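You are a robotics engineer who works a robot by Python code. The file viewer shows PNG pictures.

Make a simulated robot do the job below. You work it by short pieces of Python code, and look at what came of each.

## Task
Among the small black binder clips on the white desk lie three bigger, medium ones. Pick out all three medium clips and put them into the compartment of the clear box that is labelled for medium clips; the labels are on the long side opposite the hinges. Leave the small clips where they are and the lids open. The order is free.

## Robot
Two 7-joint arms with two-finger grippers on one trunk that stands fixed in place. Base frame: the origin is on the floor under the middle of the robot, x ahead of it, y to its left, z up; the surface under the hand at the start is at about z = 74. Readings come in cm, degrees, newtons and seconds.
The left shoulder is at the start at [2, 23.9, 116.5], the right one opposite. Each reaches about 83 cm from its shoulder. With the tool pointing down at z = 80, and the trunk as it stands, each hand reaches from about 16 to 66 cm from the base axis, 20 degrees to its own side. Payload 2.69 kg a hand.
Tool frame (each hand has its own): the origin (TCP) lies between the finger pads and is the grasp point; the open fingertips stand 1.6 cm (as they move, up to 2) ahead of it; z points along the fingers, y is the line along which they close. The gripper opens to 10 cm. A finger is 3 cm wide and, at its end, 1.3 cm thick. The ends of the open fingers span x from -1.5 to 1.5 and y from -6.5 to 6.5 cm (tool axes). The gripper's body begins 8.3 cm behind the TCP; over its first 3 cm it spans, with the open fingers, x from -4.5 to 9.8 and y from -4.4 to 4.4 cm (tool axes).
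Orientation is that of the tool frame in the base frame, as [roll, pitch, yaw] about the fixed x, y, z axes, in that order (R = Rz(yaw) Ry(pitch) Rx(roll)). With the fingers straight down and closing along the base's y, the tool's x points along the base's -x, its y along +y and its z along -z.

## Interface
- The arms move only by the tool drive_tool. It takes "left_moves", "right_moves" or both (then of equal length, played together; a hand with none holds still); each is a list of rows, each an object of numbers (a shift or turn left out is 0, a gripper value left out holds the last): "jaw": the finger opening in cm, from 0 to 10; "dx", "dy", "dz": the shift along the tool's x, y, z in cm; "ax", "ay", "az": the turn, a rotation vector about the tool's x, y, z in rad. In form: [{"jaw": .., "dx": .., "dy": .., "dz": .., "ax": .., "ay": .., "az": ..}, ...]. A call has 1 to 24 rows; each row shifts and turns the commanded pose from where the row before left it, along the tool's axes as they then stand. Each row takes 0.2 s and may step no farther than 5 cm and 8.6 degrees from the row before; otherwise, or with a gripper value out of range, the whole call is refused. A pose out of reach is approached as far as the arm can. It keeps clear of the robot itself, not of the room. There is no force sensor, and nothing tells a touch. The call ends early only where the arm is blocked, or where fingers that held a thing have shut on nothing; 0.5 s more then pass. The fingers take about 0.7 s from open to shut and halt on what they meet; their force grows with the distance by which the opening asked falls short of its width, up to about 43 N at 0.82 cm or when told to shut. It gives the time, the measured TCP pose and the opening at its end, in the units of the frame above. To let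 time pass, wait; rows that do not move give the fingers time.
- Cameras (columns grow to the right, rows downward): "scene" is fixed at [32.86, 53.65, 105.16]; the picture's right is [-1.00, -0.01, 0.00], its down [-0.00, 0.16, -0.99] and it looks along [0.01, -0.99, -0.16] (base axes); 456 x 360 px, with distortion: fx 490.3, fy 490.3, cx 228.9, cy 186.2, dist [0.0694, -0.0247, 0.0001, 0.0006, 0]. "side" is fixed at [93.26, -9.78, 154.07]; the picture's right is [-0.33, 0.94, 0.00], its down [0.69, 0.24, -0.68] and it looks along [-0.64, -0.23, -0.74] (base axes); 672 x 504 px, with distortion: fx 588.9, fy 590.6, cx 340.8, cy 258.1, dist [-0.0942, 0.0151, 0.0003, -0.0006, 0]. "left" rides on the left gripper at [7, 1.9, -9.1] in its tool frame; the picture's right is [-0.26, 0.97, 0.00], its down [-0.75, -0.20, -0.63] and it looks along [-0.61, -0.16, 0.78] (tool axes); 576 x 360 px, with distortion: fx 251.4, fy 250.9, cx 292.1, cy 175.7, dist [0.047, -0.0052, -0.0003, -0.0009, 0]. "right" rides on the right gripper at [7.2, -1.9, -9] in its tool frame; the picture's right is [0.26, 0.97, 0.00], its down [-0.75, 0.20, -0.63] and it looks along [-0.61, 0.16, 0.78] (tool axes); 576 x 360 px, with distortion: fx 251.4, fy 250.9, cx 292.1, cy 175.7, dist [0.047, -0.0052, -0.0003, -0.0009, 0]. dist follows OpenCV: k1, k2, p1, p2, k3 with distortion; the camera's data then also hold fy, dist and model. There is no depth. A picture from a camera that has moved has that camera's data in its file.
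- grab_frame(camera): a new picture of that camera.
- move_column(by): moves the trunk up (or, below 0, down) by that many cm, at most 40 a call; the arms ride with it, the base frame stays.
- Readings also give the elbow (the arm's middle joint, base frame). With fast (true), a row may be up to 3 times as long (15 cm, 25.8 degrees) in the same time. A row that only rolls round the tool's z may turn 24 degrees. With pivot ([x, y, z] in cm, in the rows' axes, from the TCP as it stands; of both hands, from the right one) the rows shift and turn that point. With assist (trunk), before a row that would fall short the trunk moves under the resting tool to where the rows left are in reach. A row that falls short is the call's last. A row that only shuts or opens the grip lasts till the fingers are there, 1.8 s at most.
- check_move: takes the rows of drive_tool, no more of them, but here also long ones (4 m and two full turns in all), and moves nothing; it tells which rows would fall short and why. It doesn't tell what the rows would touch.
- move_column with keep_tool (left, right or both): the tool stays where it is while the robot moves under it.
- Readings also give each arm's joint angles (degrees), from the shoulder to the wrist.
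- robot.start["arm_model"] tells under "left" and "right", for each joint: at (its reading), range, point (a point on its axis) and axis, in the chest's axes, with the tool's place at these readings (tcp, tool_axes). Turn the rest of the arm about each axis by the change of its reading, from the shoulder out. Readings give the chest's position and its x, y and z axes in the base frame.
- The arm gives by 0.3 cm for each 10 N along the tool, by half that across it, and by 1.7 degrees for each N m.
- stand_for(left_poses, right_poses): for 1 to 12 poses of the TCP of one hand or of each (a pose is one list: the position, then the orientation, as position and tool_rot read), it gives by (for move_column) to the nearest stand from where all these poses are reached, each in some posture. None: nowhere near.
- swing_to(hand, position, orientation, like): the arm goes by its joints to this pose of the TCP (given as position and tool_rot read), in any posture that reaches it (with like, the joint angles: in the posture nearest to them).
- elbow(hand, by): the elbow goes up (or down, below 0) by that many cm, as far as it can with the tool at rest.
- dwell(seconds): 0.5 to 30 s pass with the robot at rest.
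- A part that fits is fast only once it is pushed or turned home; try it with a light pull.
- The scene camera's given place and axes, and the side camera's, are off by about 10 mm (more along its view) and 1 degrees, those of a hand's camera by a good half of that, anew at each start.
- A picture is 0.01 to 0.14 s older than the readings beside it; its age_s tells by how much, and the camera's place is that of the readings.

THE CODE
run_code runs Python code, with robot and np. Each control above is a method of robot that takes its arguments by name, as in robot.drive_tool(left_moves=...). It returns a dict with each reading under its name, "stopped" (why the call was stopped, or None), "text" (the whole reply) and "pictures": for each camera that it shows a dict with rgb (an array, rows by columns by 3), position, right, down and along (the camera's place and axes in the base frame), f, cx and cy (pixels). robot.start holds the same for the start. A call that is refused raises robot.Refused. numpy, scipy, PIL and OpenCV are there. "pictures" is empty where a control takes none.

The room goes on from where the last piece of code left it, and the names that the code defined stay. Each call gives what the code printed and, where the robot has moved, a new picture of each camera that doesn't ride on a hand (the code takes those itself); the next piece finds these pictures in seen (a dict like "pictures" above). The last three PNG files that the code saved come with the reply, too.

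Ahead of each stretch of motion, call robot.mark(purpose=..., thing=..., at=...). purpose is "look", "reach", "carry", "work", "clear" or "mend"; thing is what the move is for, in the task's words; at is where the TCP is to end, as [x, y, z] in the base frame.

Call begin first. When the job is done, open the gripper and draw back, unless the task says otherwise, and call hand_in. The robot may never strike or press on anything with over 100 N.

Request:
begin()

```text
The code runs in /workdir/runs/start0.
time: 0.0
left_position: [43.13, -0.16, 111.89]
left_tool_rot: [179.9, 0.0, 180.0]
left_opening: 10.03
left_joint angles: [151.9, -8.2, 36.0, 88.2, -12.0, -64.0, 40.8]
left_elbow: [18.87, 18.02, 143.1]
right_position: [32.62, -38.5, 106.29]
right_tool_rot: [179.8, -0.7, -180.0]
right_opening: 10.0
right_joint angles: [171.9, 12.2, -22.9, 125.2, -11.4, -42.9, -16.2]
right_elbow: [9.06, -31.95, 147.27]
trunk travel left (down, up): [-39.2, 29.8]
chest position: [2.06, -0.01, 116.51]
chest axes: [[0.9999, 0.0003, -0.0172], [-0.0003, 1.0, 0.0001], [0.0172, -0.0001, 0.9999]]
at 0 s; pictures: scene, side
```

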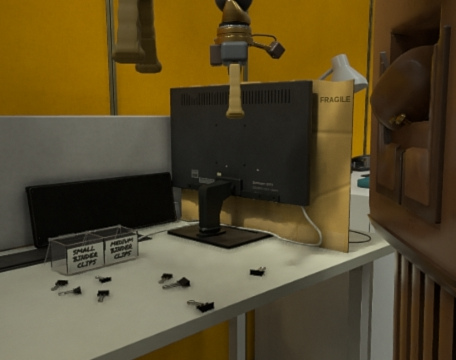

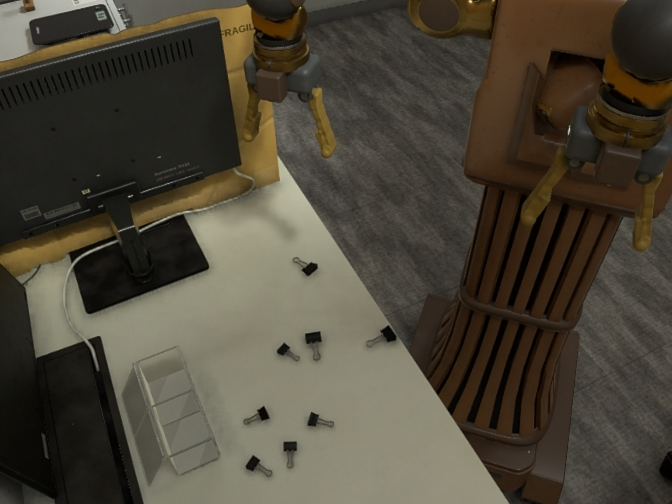

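```python
from PIL import Image
import cv2
print(robot.start.keys())
P={}
for c in ['scene','side','left','right']:
    r=robot.grab_frame(camera=c)
    p=r['pictures'][c]; P[c]=p
    print(c,{k:v for k,v in p.items() if k!='rgb'})
def save(name,rgb,box=None,s=3):
    im=Image.fromarray(rgb)
    if box: im=im.crop(box)
    im=im.resize((int(im.width*s),int(im.height*s)),Image.LANCZOS); im.save(name)
save('a.png',P['scene']['rgb'],(20,200,300,340),5)
save('b.png',P['side']['rgb'],(100,230,420,504),4)
save('c.png',P['left']['rgb'],None,2.5)
print(robot.start['arm_model'])
```

```text
dict_keys(['stopped', 'text', 'time', 'left_position', 'left_tool_rot', 'left_opening', 'left_joint angles', 'left_elbow', 'right_position', 'right_tool_rot', 'right_opening', 'right_joint angles', 'right_elbow', 'trunk travel left (down, up)', 'chest position', 'chest axes', 'pictures', 'arm_model'])
scene {'position': array([ 32.86,  53.65, 105.16]), 'right': array([-1.    , -0.0084,  0.    ]), 'down': array([-0.0013,  0.1566, -0.9877]), 'along': array([ 0.0083, -0.9876, -0.1566]), 'f': 490.3, 'cx': 228.9, 'cy': 186.2, 'fy': 490.3, 'dist': array([ 0.0694, -0.0247,  0.0001,  0.0006,  0.    ]), 'model': 'radial', 'age_s': 0.123}
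side {'position': array([ 93.26,  -9.78, 154.07]), 'right': array([-0.3327,  0.943 ,  0.    ]), 'down': array([ 0.6939,  0.2448, -0.6772]), 'along': array([-0.6386, -0.2253, -0.7358]), 'f': 588.9, 'cx': 340.8, 'cy': 258.1, 'fy': 590.6, 'dist': array([-0.0942,  0.0151,  0.0003, -0.0006,  0.    ]), 'model': 'radial', 'age_s': 0.128}
left {'position': array([ 36.07,   1.74, 121.05]), 'right': array([0.2571, 0.9664, 0.0019]), 'down': array([ 0.7513, -0.2012,  0.6286]), 'along': array([ 0.6078, -0.1601, -0.7777]), 'f': 251.4, 'cx': 292.1, 'cy': 175.7, 'fy': 250.9, 'dist': array([ 0.047 , -0.0052, -0.0003, -0.0009,  0.    ]), 'model': 'radial', 'age_s': 0.141}
right {'position': array([ 25.46, -40.5 , 115.34]), 'right': array([-0.2579,  0.9662,  0.0049]), 'down': array([0.7579, 0.1991, 0.6213]), 'along': array([ 0.5992,  0.1639, -0.7836]), 'f': 251.4, 'cx': 292.1, 'cy': 175.7, 'fy': 250.9, 'dist': array([ 0.047 , -0.0052, -0.0003, -0.0009,  0.    ]), 'model': 'radial', 'age_s': 0.119}
{'left': {'at': [151.87, -8.17, 36.04, 88.23, -12.03, -64.03, 40.81], 'range': [[-66.0, 170.0], [-23.0, 147.0], [-147.0, 147.0], [2.0, 144.0], [-164.0, 164.0], [-115.0, 115.0], [-172.0, 172.0]], 'point': [[-0.01, 16.99, 0.04], [-0.01, 23.89, 0.04], [4.36, 22.51, 8.56], [16.57, 17.59, 27.13], [24.46, 11.64, 25.81], [38.53, -0.24, 17.4], [38.71, -0.22, 11.9]], 'axis': [[0.0, -1.0, 0.0001], [-0.8898, 0.0, 0.4563], [-0.4517, 0.142, -0.8808], [0.576, 0.8004, -0.1663], [-0.695, 0.5866, 0.4158], [-0.6531, -0.7569, -0.0237], [-0.0339, -0.0021, 0.9994]], 'slides': [False, False, False, False, False, False, False], 'tcp': [39.22, -0.19, -3.09], 'tool_axes': [[-0.9994, -0.0001, -0.0339], [-0.0002, 1.0, 0.0021], [0.0339, 0.0021, -0.9994]]}, 'right': {'at': [171.9, 12.25, -22.85, 125.16, -11.38, -42.9, -16.2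], 'range': [[-66.0, 170.0], [-23.0, 147.0], [-147.0, 147.0], [2.0, 144.0], [-164.0, 164.0], [-115.0, 115.0], [-172.0, 172.0]], 'point': [[-0.01, -16.97, 0.04], [-0.01, -23.87, 0.04], [1.17, -25.93, 9.42], [6.57, -31.83, 30.73], [14.78, -34.79, 25.9], [28.33, -38.59, 11.36], [28.45, -38.58, 5.86]], 'axis': [[0.0, -1.0, 0.0001], [0.9923, 0.0, -0.1239], [0.1211, -0.2121, 0.9697], [0.4096, 0.9006, 0.1458], [0.6696, -0.1881, -0.7185], [-0.2792, -0.9602, -0.0087], [0.022, 0.0027, -0.9998]], 'slides': [False, False, False, False, False, False, False], 'tcp': [28.78, -38.54, -9.14], 'tool_axes': [[-0.9998, 0.0003, -0.022], [0.0003, 1.0, 0.0027], [0.022, 0.0027, -0.9998]]}}
at 0 s; pictures: a.png, b.png, c.png
```

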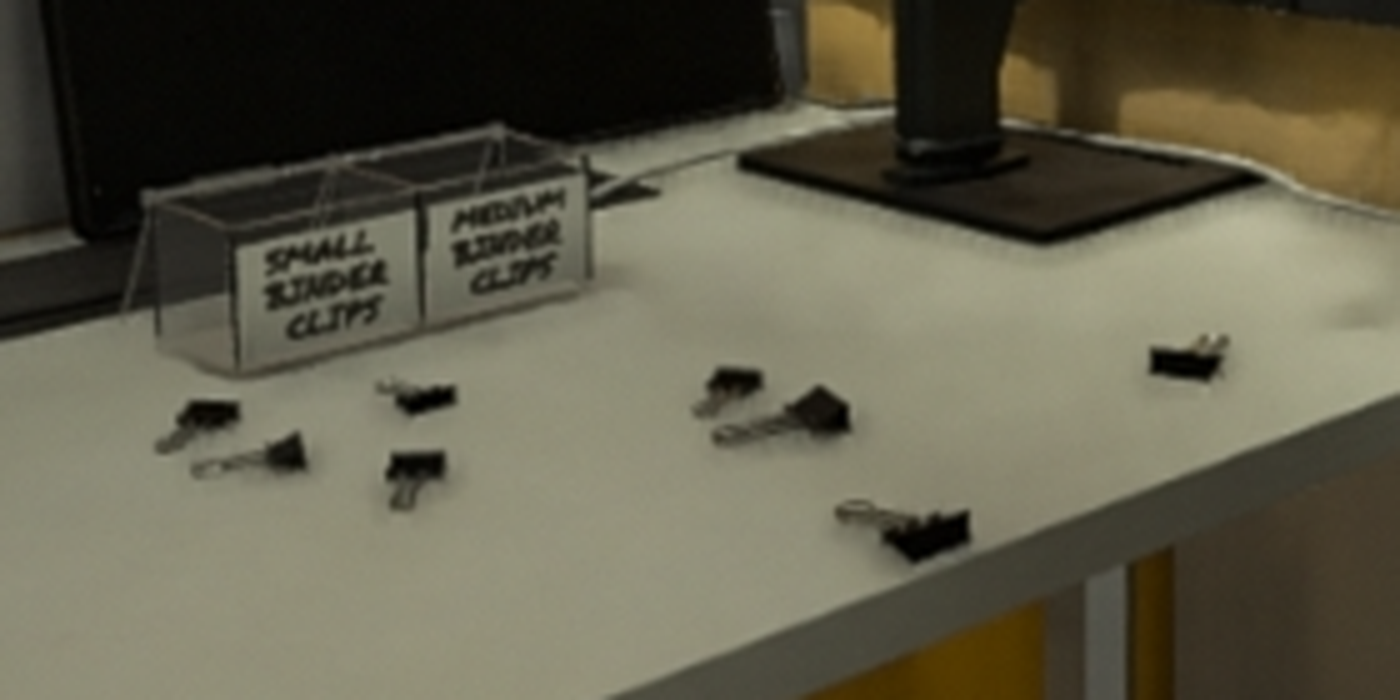

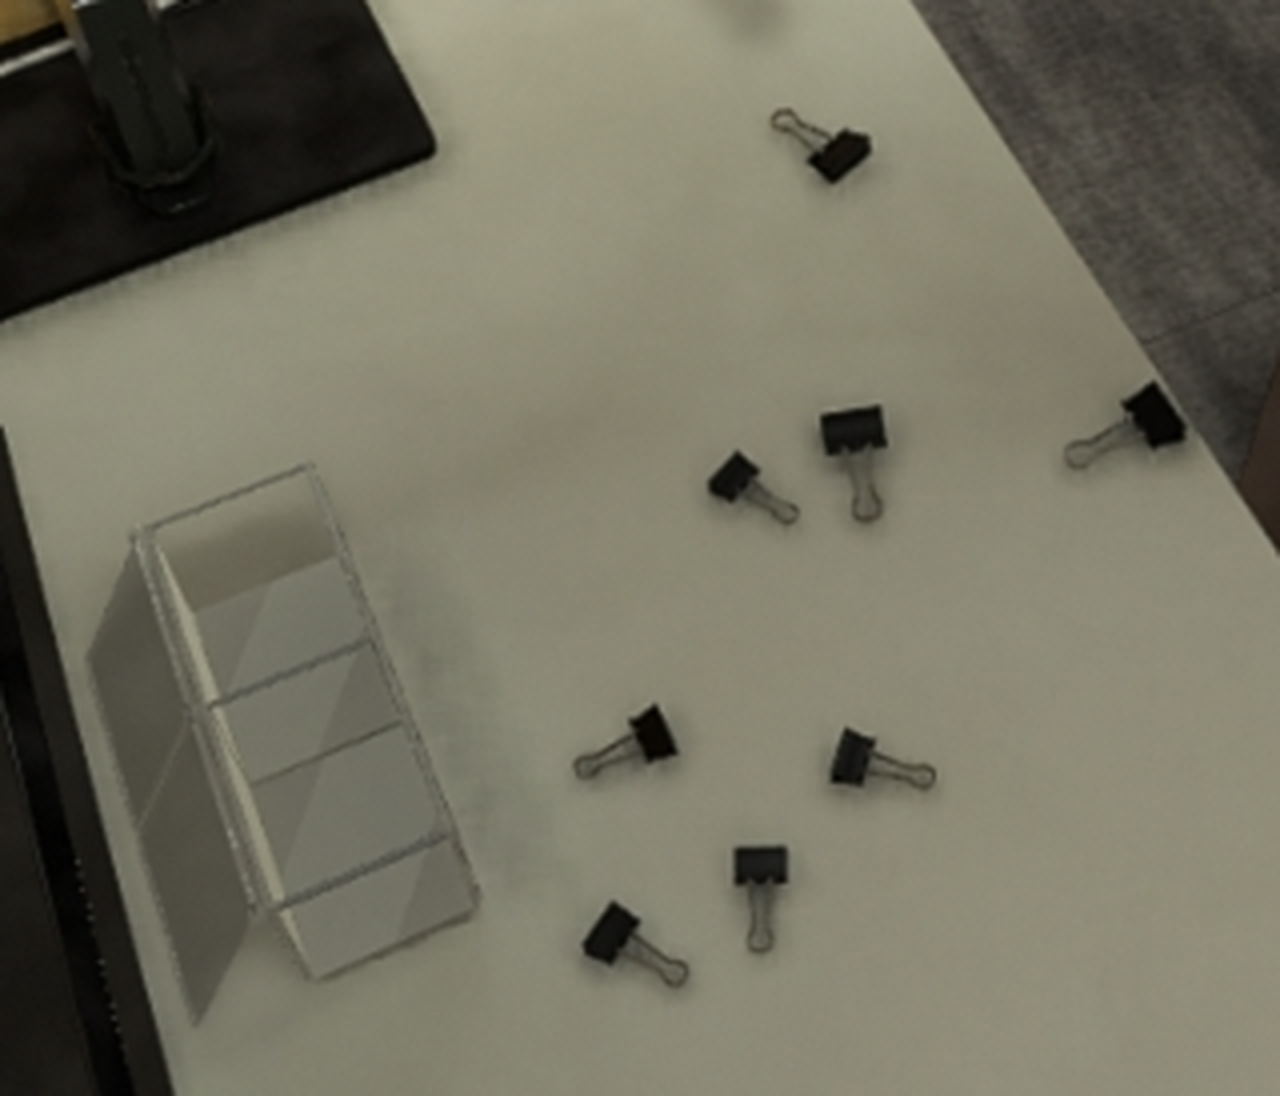

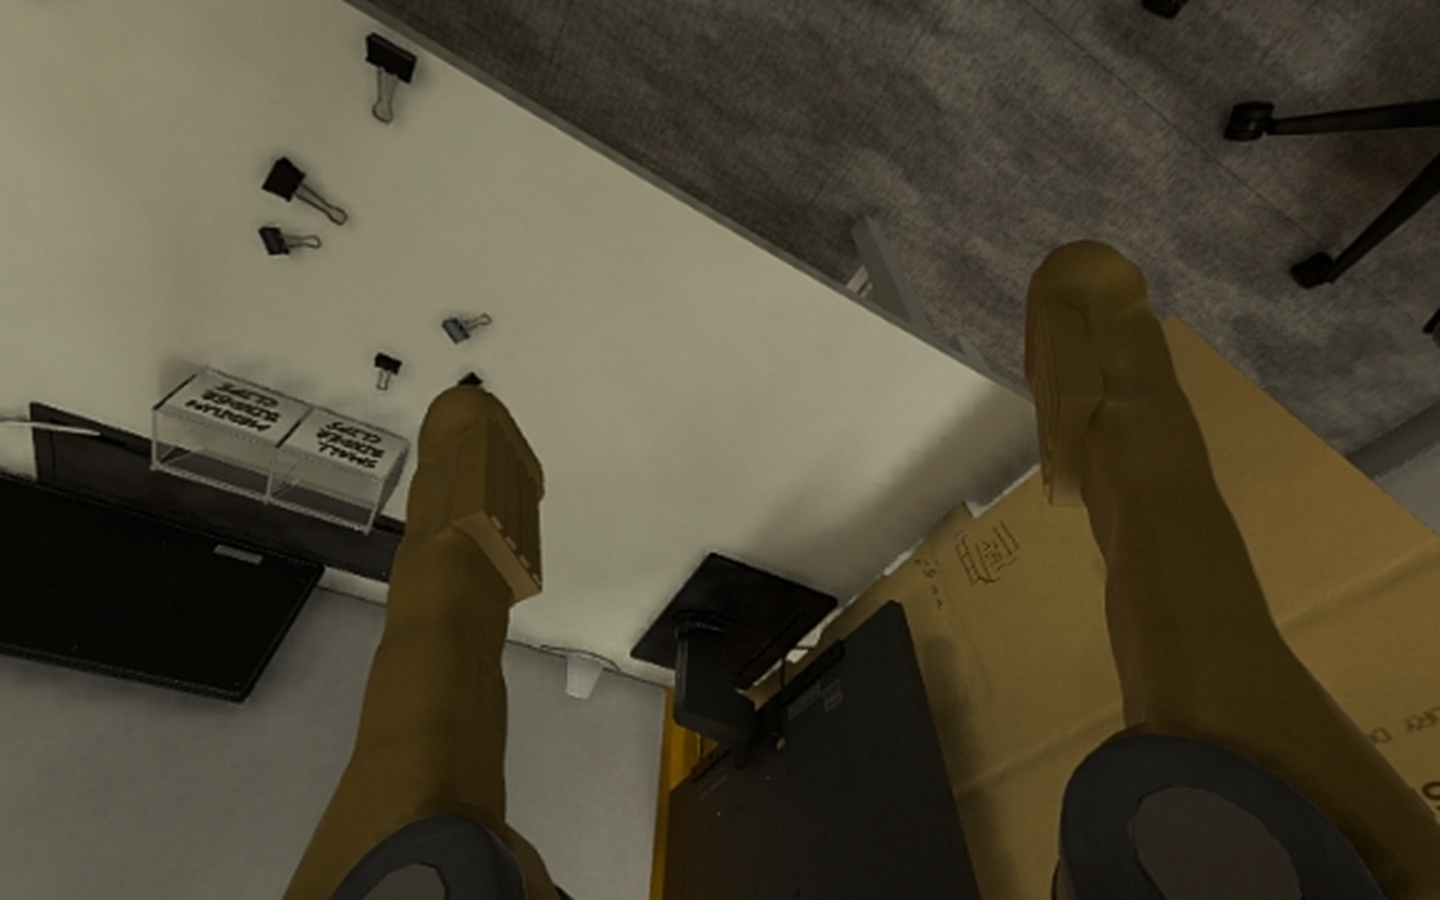

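```python
from scipy.spatial.transform import Rotation as Rot
def ray(p,uv):
    K=np.array([[p['f'],0,p['cx']],[0,p.get('fy',p['f']),p['cy']],[0,0,1]])
    x=cv2.undistortPoints(np.array([[uv]],float),K,np.array(p['dist']))[0,0]
    d=x[0]*np.array(p['right'])+x[1]*np.array(p['down'])+np.array(p['along'])
    return np.array(p['position']),d/np.linalg.norm(d)
def onz(p,uv,z):
    o,d=ray(p,uv); return o+d*(z-o[2])/d[2]
def proj(p,X):
    K=np.array([[p['f'],0,p['cx']],[0,p.get('fy',p['f']),p['cy']],[0,0,1]])
    X=np.atleast_2d(X).astype(float)-p['position']
    Xc=X@np.array([p['right'],p['down'],p['along']]).T
    return cv2.projectPoints(Xc,np.zeros(3),np.zeros(3),K,np.array(p['dist']))[0][:,0]
def tri(obs):
    A=np.zeros((3,3));b=np.zeros(3)
    for p,uv in obs:
        o,d=ray(p,uv);M=np.eye(3)-np.outer(d,d);A+=M;b+=M@o
    X=np.linalg.solve(A,b)
    return X,[np.round(proj(p,X)[0]-uv,1) for p,uv in obs]
sc=lambda x,y:(20+(x+.5)/5-.5,200+(y+.5)/5-.5)
sd=lambda x,y:(100+(x+.5)/4-.5,230+(y+.5)/4-.5)
lf=lambda x,y:((x+.5)/2.5-.5,(y+.5)/2.5-.5)
C={'A':(sc(1185,363),sd(840,155),None),'B':(sc(820,412),sd(853,430),lf(284,180)),'C':(sc(928,537),sd(1155,415),lf(391,58)),
's1':(sc(735,382),sd(734,478),lf(273,240)),'s2':(sc(425,398),sd(653,733),lf(387,363)),'s3':(sc(416,465),sd(853,757),lf(455,330)),'s4':(sc(287,455),sd(761,865),None),'s5':(sc(210,414),sd(611,932),None)}
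np.set_printoptions(precision=2,suppress=True)
for k,(a,b,c) in C.items():
    o=[(P['scene'],a),(P['side'],b)]+([(P['left'],c)] if c else [])
    print(k,tri(o),onz(P['side'],b,74.7),onz(P['left'],c,74.7) if c else '')
save('c.png',P['right']['rgb'],None,2.5)
save('a.png',P['left']['rgb'],(40,0,260,230),5)
```

```text
A (array([ 28.04, -38.84,  73.62]), [array([ 0.9, -0.8]), array([-0.1,  1.3])]) [ 28.61 -38.55  74.7 ] 
B (array([ 41.88, -32.7 ,  73.67]), [array([ 0.1, -0.1]), array([0.6, 1. ]), array([-1.2, -0.1])]) [ 42.39 -32.56  74.7 ] [ 41.81 -31.78  74.7 ]
C (array([ 37.18, -21.03,  73.81]), [array([ 0.6, -0.3]), array([1. , 1.5]), array([-1.5,  0.1])]) [ 37.58 -21.14  74.7 ] [ 37.2  -20.36  74.7 ]
s1 (array([ 45.5 , -36.58,  73.44]), [array([ 0.3, -0.1]), array([0.2, 0.5]), array([-0.3,  0.1])]) [ 46.17 -36.23  74.7 ] [ 45.24 -35.5   74.7 ]
s2 (array([ 57.06, -34.96,  73.4 ]), [array([-0.5, -0.1]), array([0.3, 0.4]), array([-0.7, -0.3])]) [ 57.6  -34.63  74.7 ] [ 56.59 -33.87  74.7 ]
s3 (array([ 55.48, -27.46,  73.65]), [array([-1. ,  0.2]), array([ 0.4, -0. ]), array([-0.8, -0.4])]) [ 56.   -27.28  74.7 ] [ 55.18 -26.71  74.7 ]
s4 (array([ 60.4 , -29.23,  73.32]), [array([-0.6,  0.3]), array([-0.1, -0.7])]) [ 61.06 -28.85  74.7 ] 
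s5 (array([ 64.54, -33.32,  73.32]), [array([-0.8,  0.4]), array([-0.1, -1. ])]) [ 65.16 -32.84  74.7 ]
at 0 s; pictures: c.png, a.png
```

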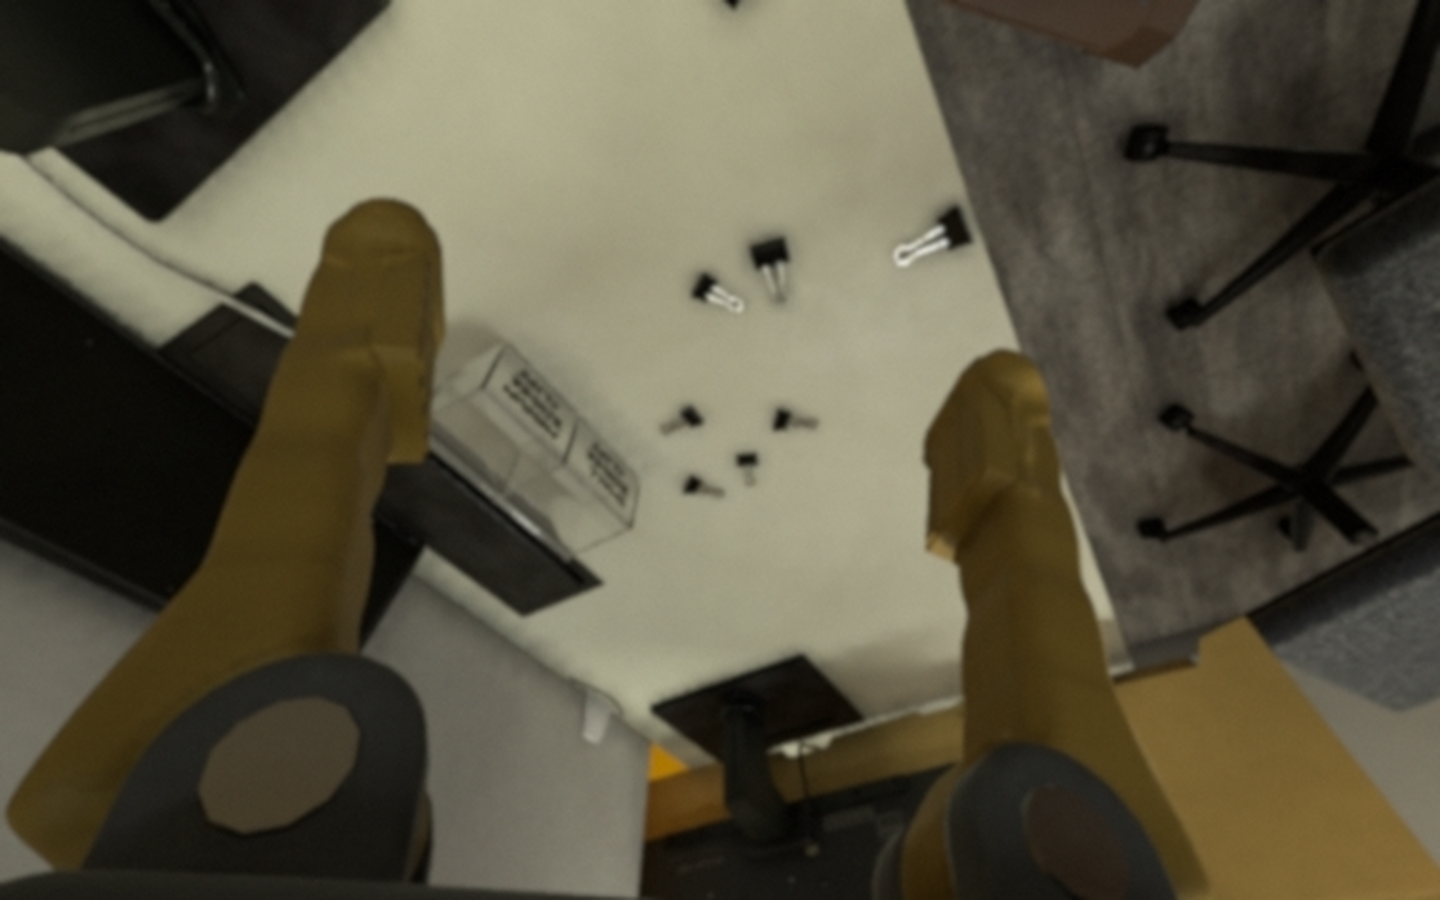

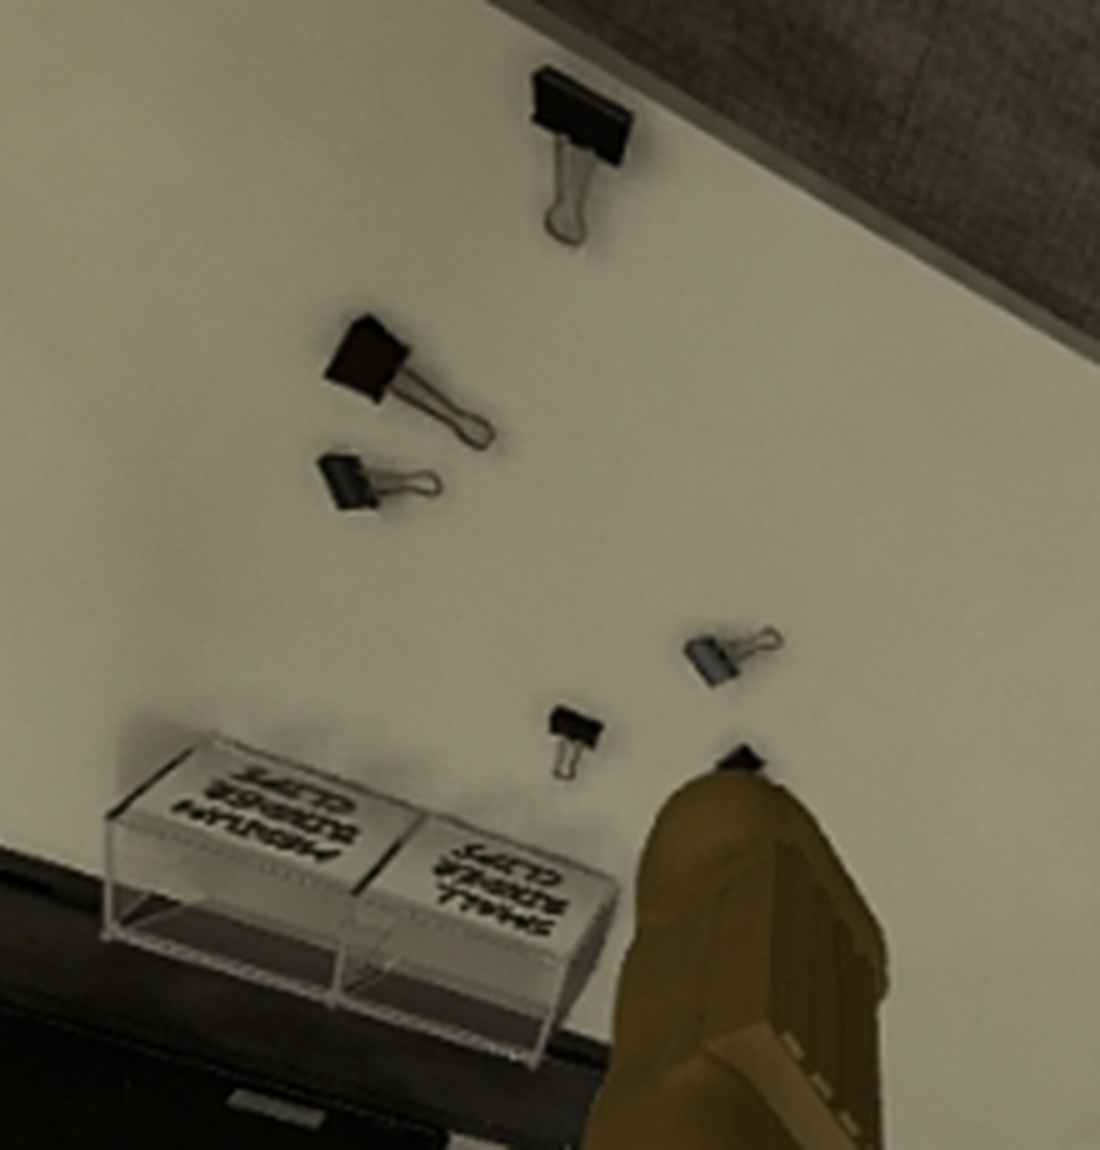

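```python
from PIL import ImageDraw
def tiles(name,p,centers,half=22,s=8,cols=4,gain=1.5):
    n=len(centers);rows=(n+cols-1)//cols;W=2*half*s
    out=Image.new('RGB',(cols*W,rows*W))
    for i,(u,v) in enumerate(centers):
        u0,v0=int(round(u))-half,int(round(v))-half
        a=np.clip(255*(p['rgb']/255.)**0.8*gain/1.2,0,255).astype(np.uint8)
        im=Image.fromarray(a).crop((u0,v0,u0+2*half,v0+2*half)).resize((W,W),Image.BICUBIC)
        d=ImageDraw.Draw(im)
        for x in range(u0,u0+2*half):
            if x%10==0: d.line([((x-u0+.5)*s,0),((x-u0+.5)*s,8)],fill='red'); d.text(((x-u0+.5)*s+2,8),str(x),fill='red')
        for y in range(v0,v0+2*half):
            if y%10==0: d.line([(0,(y-v0+.5)*s),(8,(y-v0+.5)*s)],fill='red'); d.text((10,(y-v0+.5)*s-4),str(y),fill='red')
        out.paste(im,((i%cols)*W,(i//cols)*W)); print(i,'origin',u0,v0,'tile',(i%cols)*W,(i//cols)*W)
    out.save(name)
tiles('a.png',P['side'],[(305,266),(314,345),(381,336),(288,352),(256,415),(320,420),(290,454),(259,466)])
save('b.png',P['side']['rgb'],(110,335,240,495),7)
save('c.png',P['right']['rgb'],(160,60,400,240),6)
```

```text
0 origin 283 244 tile 0 0
1 origin 292 323 tile 352 0
2 origin 359 314 tile 704 0
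3 origin 266 330 tile 1056 0
4 origin 234 393 tile 0 352
5 origin 298 398 tile 352 352
6 origin 268 432 tile 704 352
7 origin 237 444 tile 1056 352
at 0 s; pictures: a.png, b.png, c.png
```

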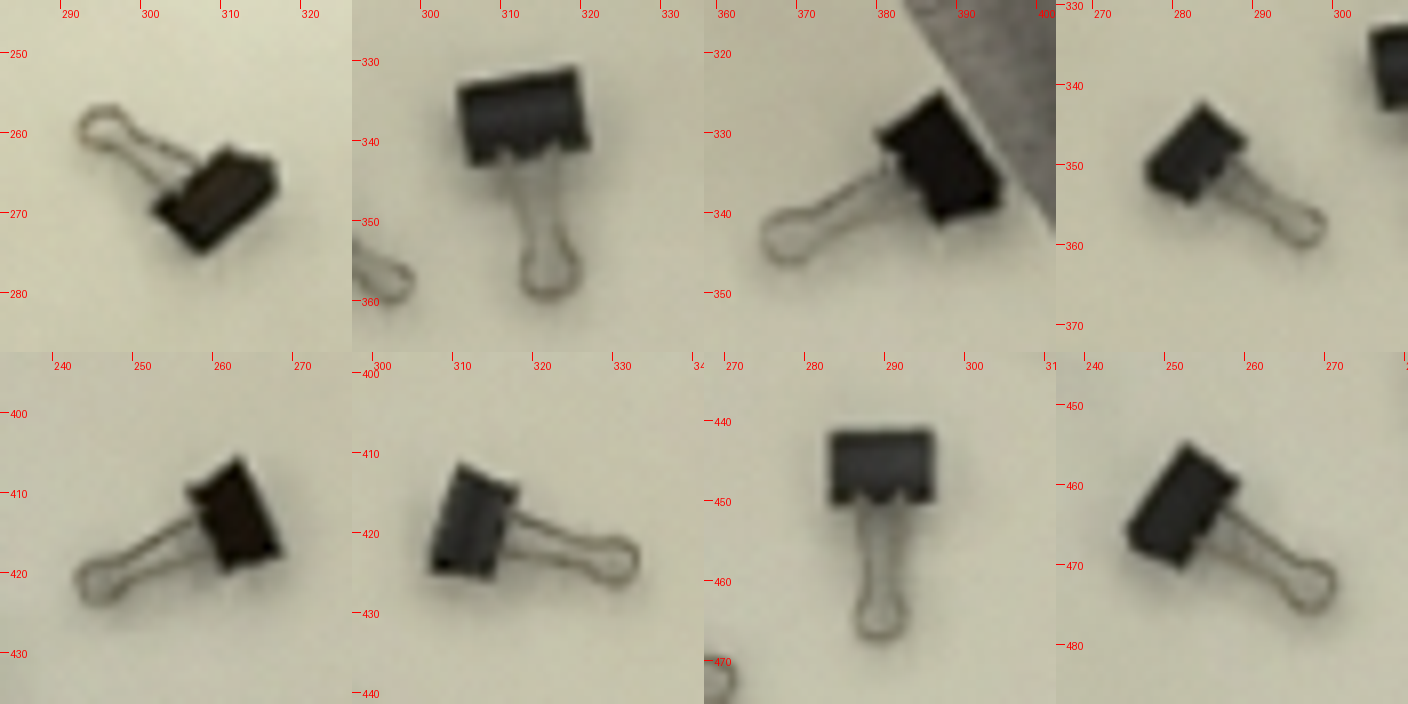

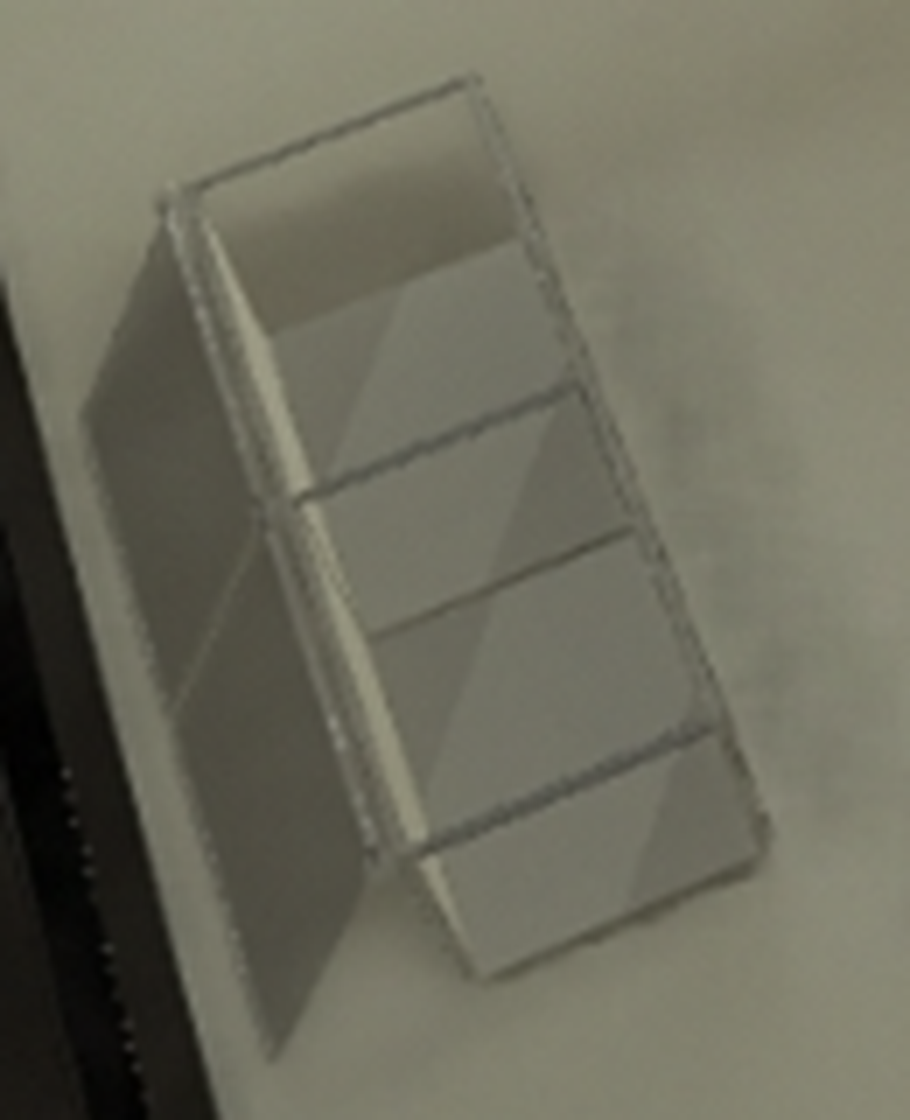

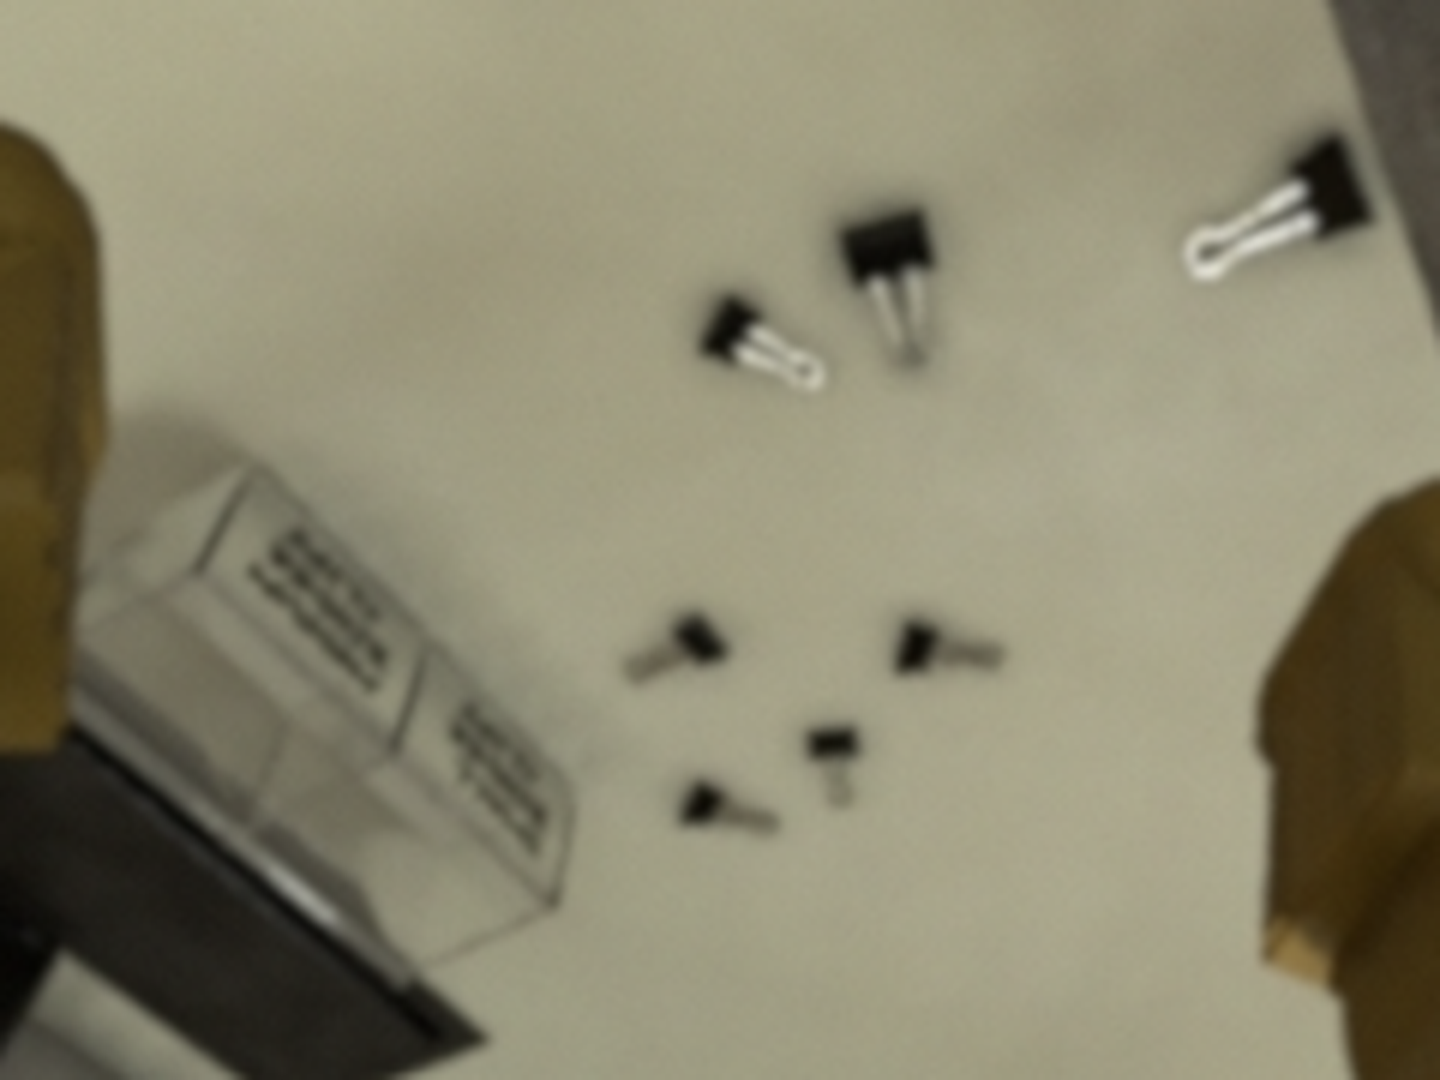

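```python
org=[(283,244,0,0),(292,323,352,0),(359,314,704,0),(266,330,1056,0),(234,393,0,352),(298,398,352,352),(268,432,704,352),(237,444,1056,352)]
def tl(i,x,y,s=8):
    u0,v0,X,Y=org[i]; return (u0+(x-X+.5)/s-.5,v0+(y-Y+.5)/s-.5)
M={'A':(0,(150,208),(227,147),(103,128)),'B':(1,(469,166),(591,150),(549,272)),'C':(2,(875,132),(939,226),(788,237)),'s1':(3,(1190,206),(1247,142),(1304,228)),
's2':(4,(186,487),(223,574),(99,582)),'s3':(5,(519,486),(493,579),(615,561)),'s4':(6,(831,505),(935,502),(880,617)),'s5':(7,(1240,481),(1180,571),(1311,587))}
for k,(i,a,b,c) in M.items():
    a=onz(P['side'],tl(i,*a),73.6);b=onz(P['side'],tl(i,*b),73.6);c=onz(P['side'],tl(i,*c),73.6)
    m=(a+b)/2
    print(k,'w %.2f'%np.linalg.norm(a-b),'mouth',m,'handle %.2f'%np.linalg.norm(c-m),'dir %.1f'%np.degrees(np.arctan2(*(c-m)[1::-1])),'edge %.1f'%np.degrees(np.arctan2(*(b-a)[1::-1])))
rt=lambda x,y:(160+(x+.5)/6-.5,60+(y+.5)/6-.5)
l5=lambda x,y:(40+(x+.5)/5-.5,(y+.5)/5-.5)
s7=lambda x,y:(110+(x+.5)/7-.5,335+(y+.5)/7-.5)
OBS={
'A':dict(scene=sc(1185,363),side=tl(0,217,198)),
'B':dict(scene=sc(820,412),side=tl(1,523,116),left=l5(367,358),right=rt(888,247)),
'C':dict(scene=sc(928,537),side=tl(2,943,160),left=l5(581,115),right=rt(1331,188)),
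's1':dict(scene=sc(735,382),side=tl(3,1194,155),left=l5(348,481),right=rt(729,328)),
's2':dict(scene=sc(425,398),side=tl(4,235,519),left=l5(576,726),right=rt(700,639)),
's3':dict(scene=sc(416,465),side=tl(5,472,525),left=l5(711,660),right=rt(916,646)),
's4':dict(scene=sc(287,455),side=tl(6,882,465),right=rt(833,743)),
's5':dict(scene=sc(210,414),side=tl(7,1182,508),right=rt(702,805)),
'Bh':dict(scene=sc(730,436),side=tl(1,549,272),left=l5(475,431)),
'Ch':dict(scene=sc(856,510),side=tl(2,788,237),left=l5(565,223),right=rt(1210,253)),
's1h':dict(scene=sc(706,409),side=tl(3,1304,228),left=l5(425,483),right=rt(806,371)),
's2h':dict(side=tl(4,99,582),left=l5(566,769)),
's3h':dict(scene=sc(402,501),side=tl(5,615,561),left=l5(769,639)),
'bFTm':dict(scene=sc(586,168),side=s7(474,76),left=l5(110,817),right=rt(197,573)),
'bFTc':dict(scene=sc(419,196),side=s7(580,384),left=l5(354,893),right=rt(393,753)),
'bFTs':dict(scene=sc(233,238),side=s7(720,724),left=l5(562,962),right=rt(553,906)),
'bBTm':dict(scene=sc(497,128),side=s7(178,196),left=l5(110,932)),
'bBTc':dict(scene=sc(336,163),side=s7(280,506),left=l5(337,997),right=rt(250,835)),
'bBTs':dict(scene=sc(152,197),side=s7(395,860),left=l5(536,1060)),
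'bFBs':dict(scene=sc(238,375),side=s7(770,860),left=l5(620,882),right=rt(574,795)),
'bFBm':dict(scene=sc(590,290),left=l5(208,735),right=rt(252,460)),
}
from scipy.optimize import least_squares
def adj(p,x):
    q=dict(p);R=Rot.from_rotvec(x[3:]).as_matrix()
    q['position']=p['position']+x[:3]
    for k in['right','down','along']: q[k]=R@p[k]
    return q
names=list(OBS);cams=['scene','side','left','right']
X0=np.array([tri([(P[c],uv) for c,uv in OBS[k].items()])[0] for k in names])
def res(x):
    r=[];Q={}
    for i,c in enumerate(cams):
        v=x[6*i:6*i+6];Q[c]=adj(P[c],v);s=1 if i<2 else .55
        r+=list(v[:3]/(.7*s))+list(v[3:]/np.radians(.7*s))
    X=x[25:].reshape(-1,3)
    for k,Xk in zip(names,X):
        for c,uv in OBS[k].items(): r+=list((proj(Q[c],Xk)[0]-uv)/.5)
        if k in 'ABC': r.append((Xk[2]-x[24]-.6)/.08)
        if k in ['s1','s2','s3','s4','s5']: r.append((Xk[2]-x[24]-.45)/.08)
    return np.array(r)
s=least_squares(res,np.r_[np.zeros(24),73.5,X0.ravel()],loss='soft_l1')
print(s.cost,s.x[24], np.sqrt(np.diag(np.linalg.inv(s.jac.T@s.jac)))[24:28])
for i,c in enumerate(cams): print(c,s.x[6*i:6*i+3],np.degrees(s.x[6*i+3:6*i+6]))
W=dict(zip(names,s.x[25:].reshape(-1,3)))
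for k in W: print(k,W[k])
Q={c:adj(P[c],s.x[6*i:6*i+6]) for i,c in enumerate(cams)}
```

```text
A w 2.53 mouth [ 27.33 -39.79  73.6 ] handle 2.56 dir -107.3 edge 157.3
B w 2.53 mouth [ 42.59 -32.36  73.6 ] handle 2.80 dir 29.0 edge 118.5
C w 2.66 mouth [ 37.54 -21.85  73.6 ] handle 2.90 dir -40.6 edge 46.6
s1 w 1.88 mouth [ 45.75 -36.01  73.6 ] handle 2.22 dir 73.8 edge 164.9
s2 w 1.99 mouth [ 57.59 -35.37  73.6 ] handle 2.16 dir -40.7 edge 44.9
s3 w 1.95 mouth [ 55.48 -26.9   73.6 ] handle 2.12 dir 93.5 edge 6.5
s4 w 1.87 mouth [ 61.27 -28.83  73.6 ] handle 2.14 dir 21.1 edge 111.5
s5 w 1.91 mouth [ 64.97 -32.53  73.6 ] handle 2.18 dir 78.8 edge -9.2
24.622062464645737 72.93461718805133 [0.61 0.4  0.51 0.61]
scene [-0.3   2.27 -0.19] [-0.59 -0.03 -0.07]
side [-0.01 -0.14 -0.54] [-0.18  0.06 -0.25]
left [-0.07 -0.46 -0.03] [0.05 0.24 0.29]
right [0.16 0.14 0.26] [ 0.48 -0.56 -0.33]
A [ 27.72 -38.93  73.53]
B [ 41.74 -32.92  73.55]
C [ 37.03 -21.34  73.51]
s1 [ 45.42 -36.78  73.4 ]
s2 [ 57.07 -35.09  73.37]
s3 [ 55.5  -27.72  73.41]
s4 [ 60.52 -29.31  73.36]
s5 [ 64.72 -33.35  73.4 ]
Bh [ 44.92 -31.14  73.29]
Ch [ 39.65 -23.81  73.34]
s1h [ 46.2  -34.13  73.27]
s2h [ 59.02 -37.01  73.11]
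s3h [ 55.27 -24.97  73.28]
bFTm [ 53.75 -50.28  79.25]
bFTc [ 59.6  -44.4   79.01]
bFTs [ 65.3  -38.34  78.96]
bBTm [ 58.65 -54.66  79.49]
bBTc [ 64.28 -48.69  79.33]
bBTs [ 70.07 -42.74  79.4 ]
bFBs [ 65.41 -38.2   73.27]
bFBm [ 53.73 -50.45  73.1 ]
at 0 s; pictures: none, as the robot has not moved
```

```python
def gsave(name,rgb,box=None,s=3,g=0.7):
    save(name,(255*(rgb/255.)**g).astype(np.uint8),box,s)
gsave('a.png',P['scene']['rgb'],(100,0,300,130),7)
gsave('b.png',P['side']['rgb'],(220,0,370,170),6)
gsave('c.png',P['side']['rgb'],None,2)
def Rtool(head,tilt=0):
    # head: direction of tool -x in the base xy plane; tilt>0: fingers lean toward head
    return Rot.from_euler('z',head,degrees=True)*Rot.from_euler('y',-tilt,degrees=True)*Rot.from_matrix(np.diag([-1,1,-1.]))
def pose(p,head,tilt=0): return list(map(float,p))+list(map(float,Rtool(head,tilt).as_euler('xyz',degrees=True)))
for t in [0,5,10,15,20]:
    r=robot.stand_for(right_poses=[pose([27.7,-38.9,75],-110),pose([41.7,-32.9,75],29),pose([37,-21.3,75],-42),pose([58.3,-48.8,77.5],-44,t),pose([58.3,-48.8,84],-44,t)])
    print(t,r['text'])
for n,a,b in [('mon top',(311,81),(217,18)),('mon bot',(308,205),(241,163)),('card top',(354,80),(250,6)),('card bot',(348,252),(279,181)),('base',(229,247),(208,267)),('base2',(168,232),(88,312))]:
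    print(n,tri([(Q['scene'],a),(Q['side'],b)]))
print('kbd',tri([(Q['scene'],(26,187)),(Q['left'],lf(242,700))]),tri([(Q['scene'],(36,247)),(Q['left'],lf(322,566))]))
```

```text
0 by: None
5 by: None
10 by: -10.0
15 by: -10.0
20 by: -10.0
mon top (array([ 14.8 , -58.07, 112.17]), [array([-0. ,  0.1]), array([ 0. , -0.1])])
mon bot (array([ 14.94, -57.56,  83.59]), [array([-0.5,  0.5]), array([ 0.1, -0.9])])
card top (array([  6.04, -56.29, 111.51]), [array([-2.2,  3.3]), array([ 1.5, -5. ])])
card bot (array([  6.12, -54.31,  73.16]), [array([-0.8,  0.8]), array([ 0.2, -1.2])])
base (array([ 33.47, -56.69,  73.67]), [array([-0.5,  0.4]), array([ 0.1, -0.8])])
base2 (array([ 49.8 , -71.67,  73.67]), [array([-0.3,  0.2]), array([ 0. , -0.5])])
kbd (array([ 81.28, -59.42,  87.65]), [array([0.1, 0.1]), array([0. , 0.2])]) (array([ 78.77, -57.12,  73.69]), [array([0.3, 0.2]), array([0.1, 0.3])])
at 0 s; pictures: scene, side, a.png, b.png, c.png
```

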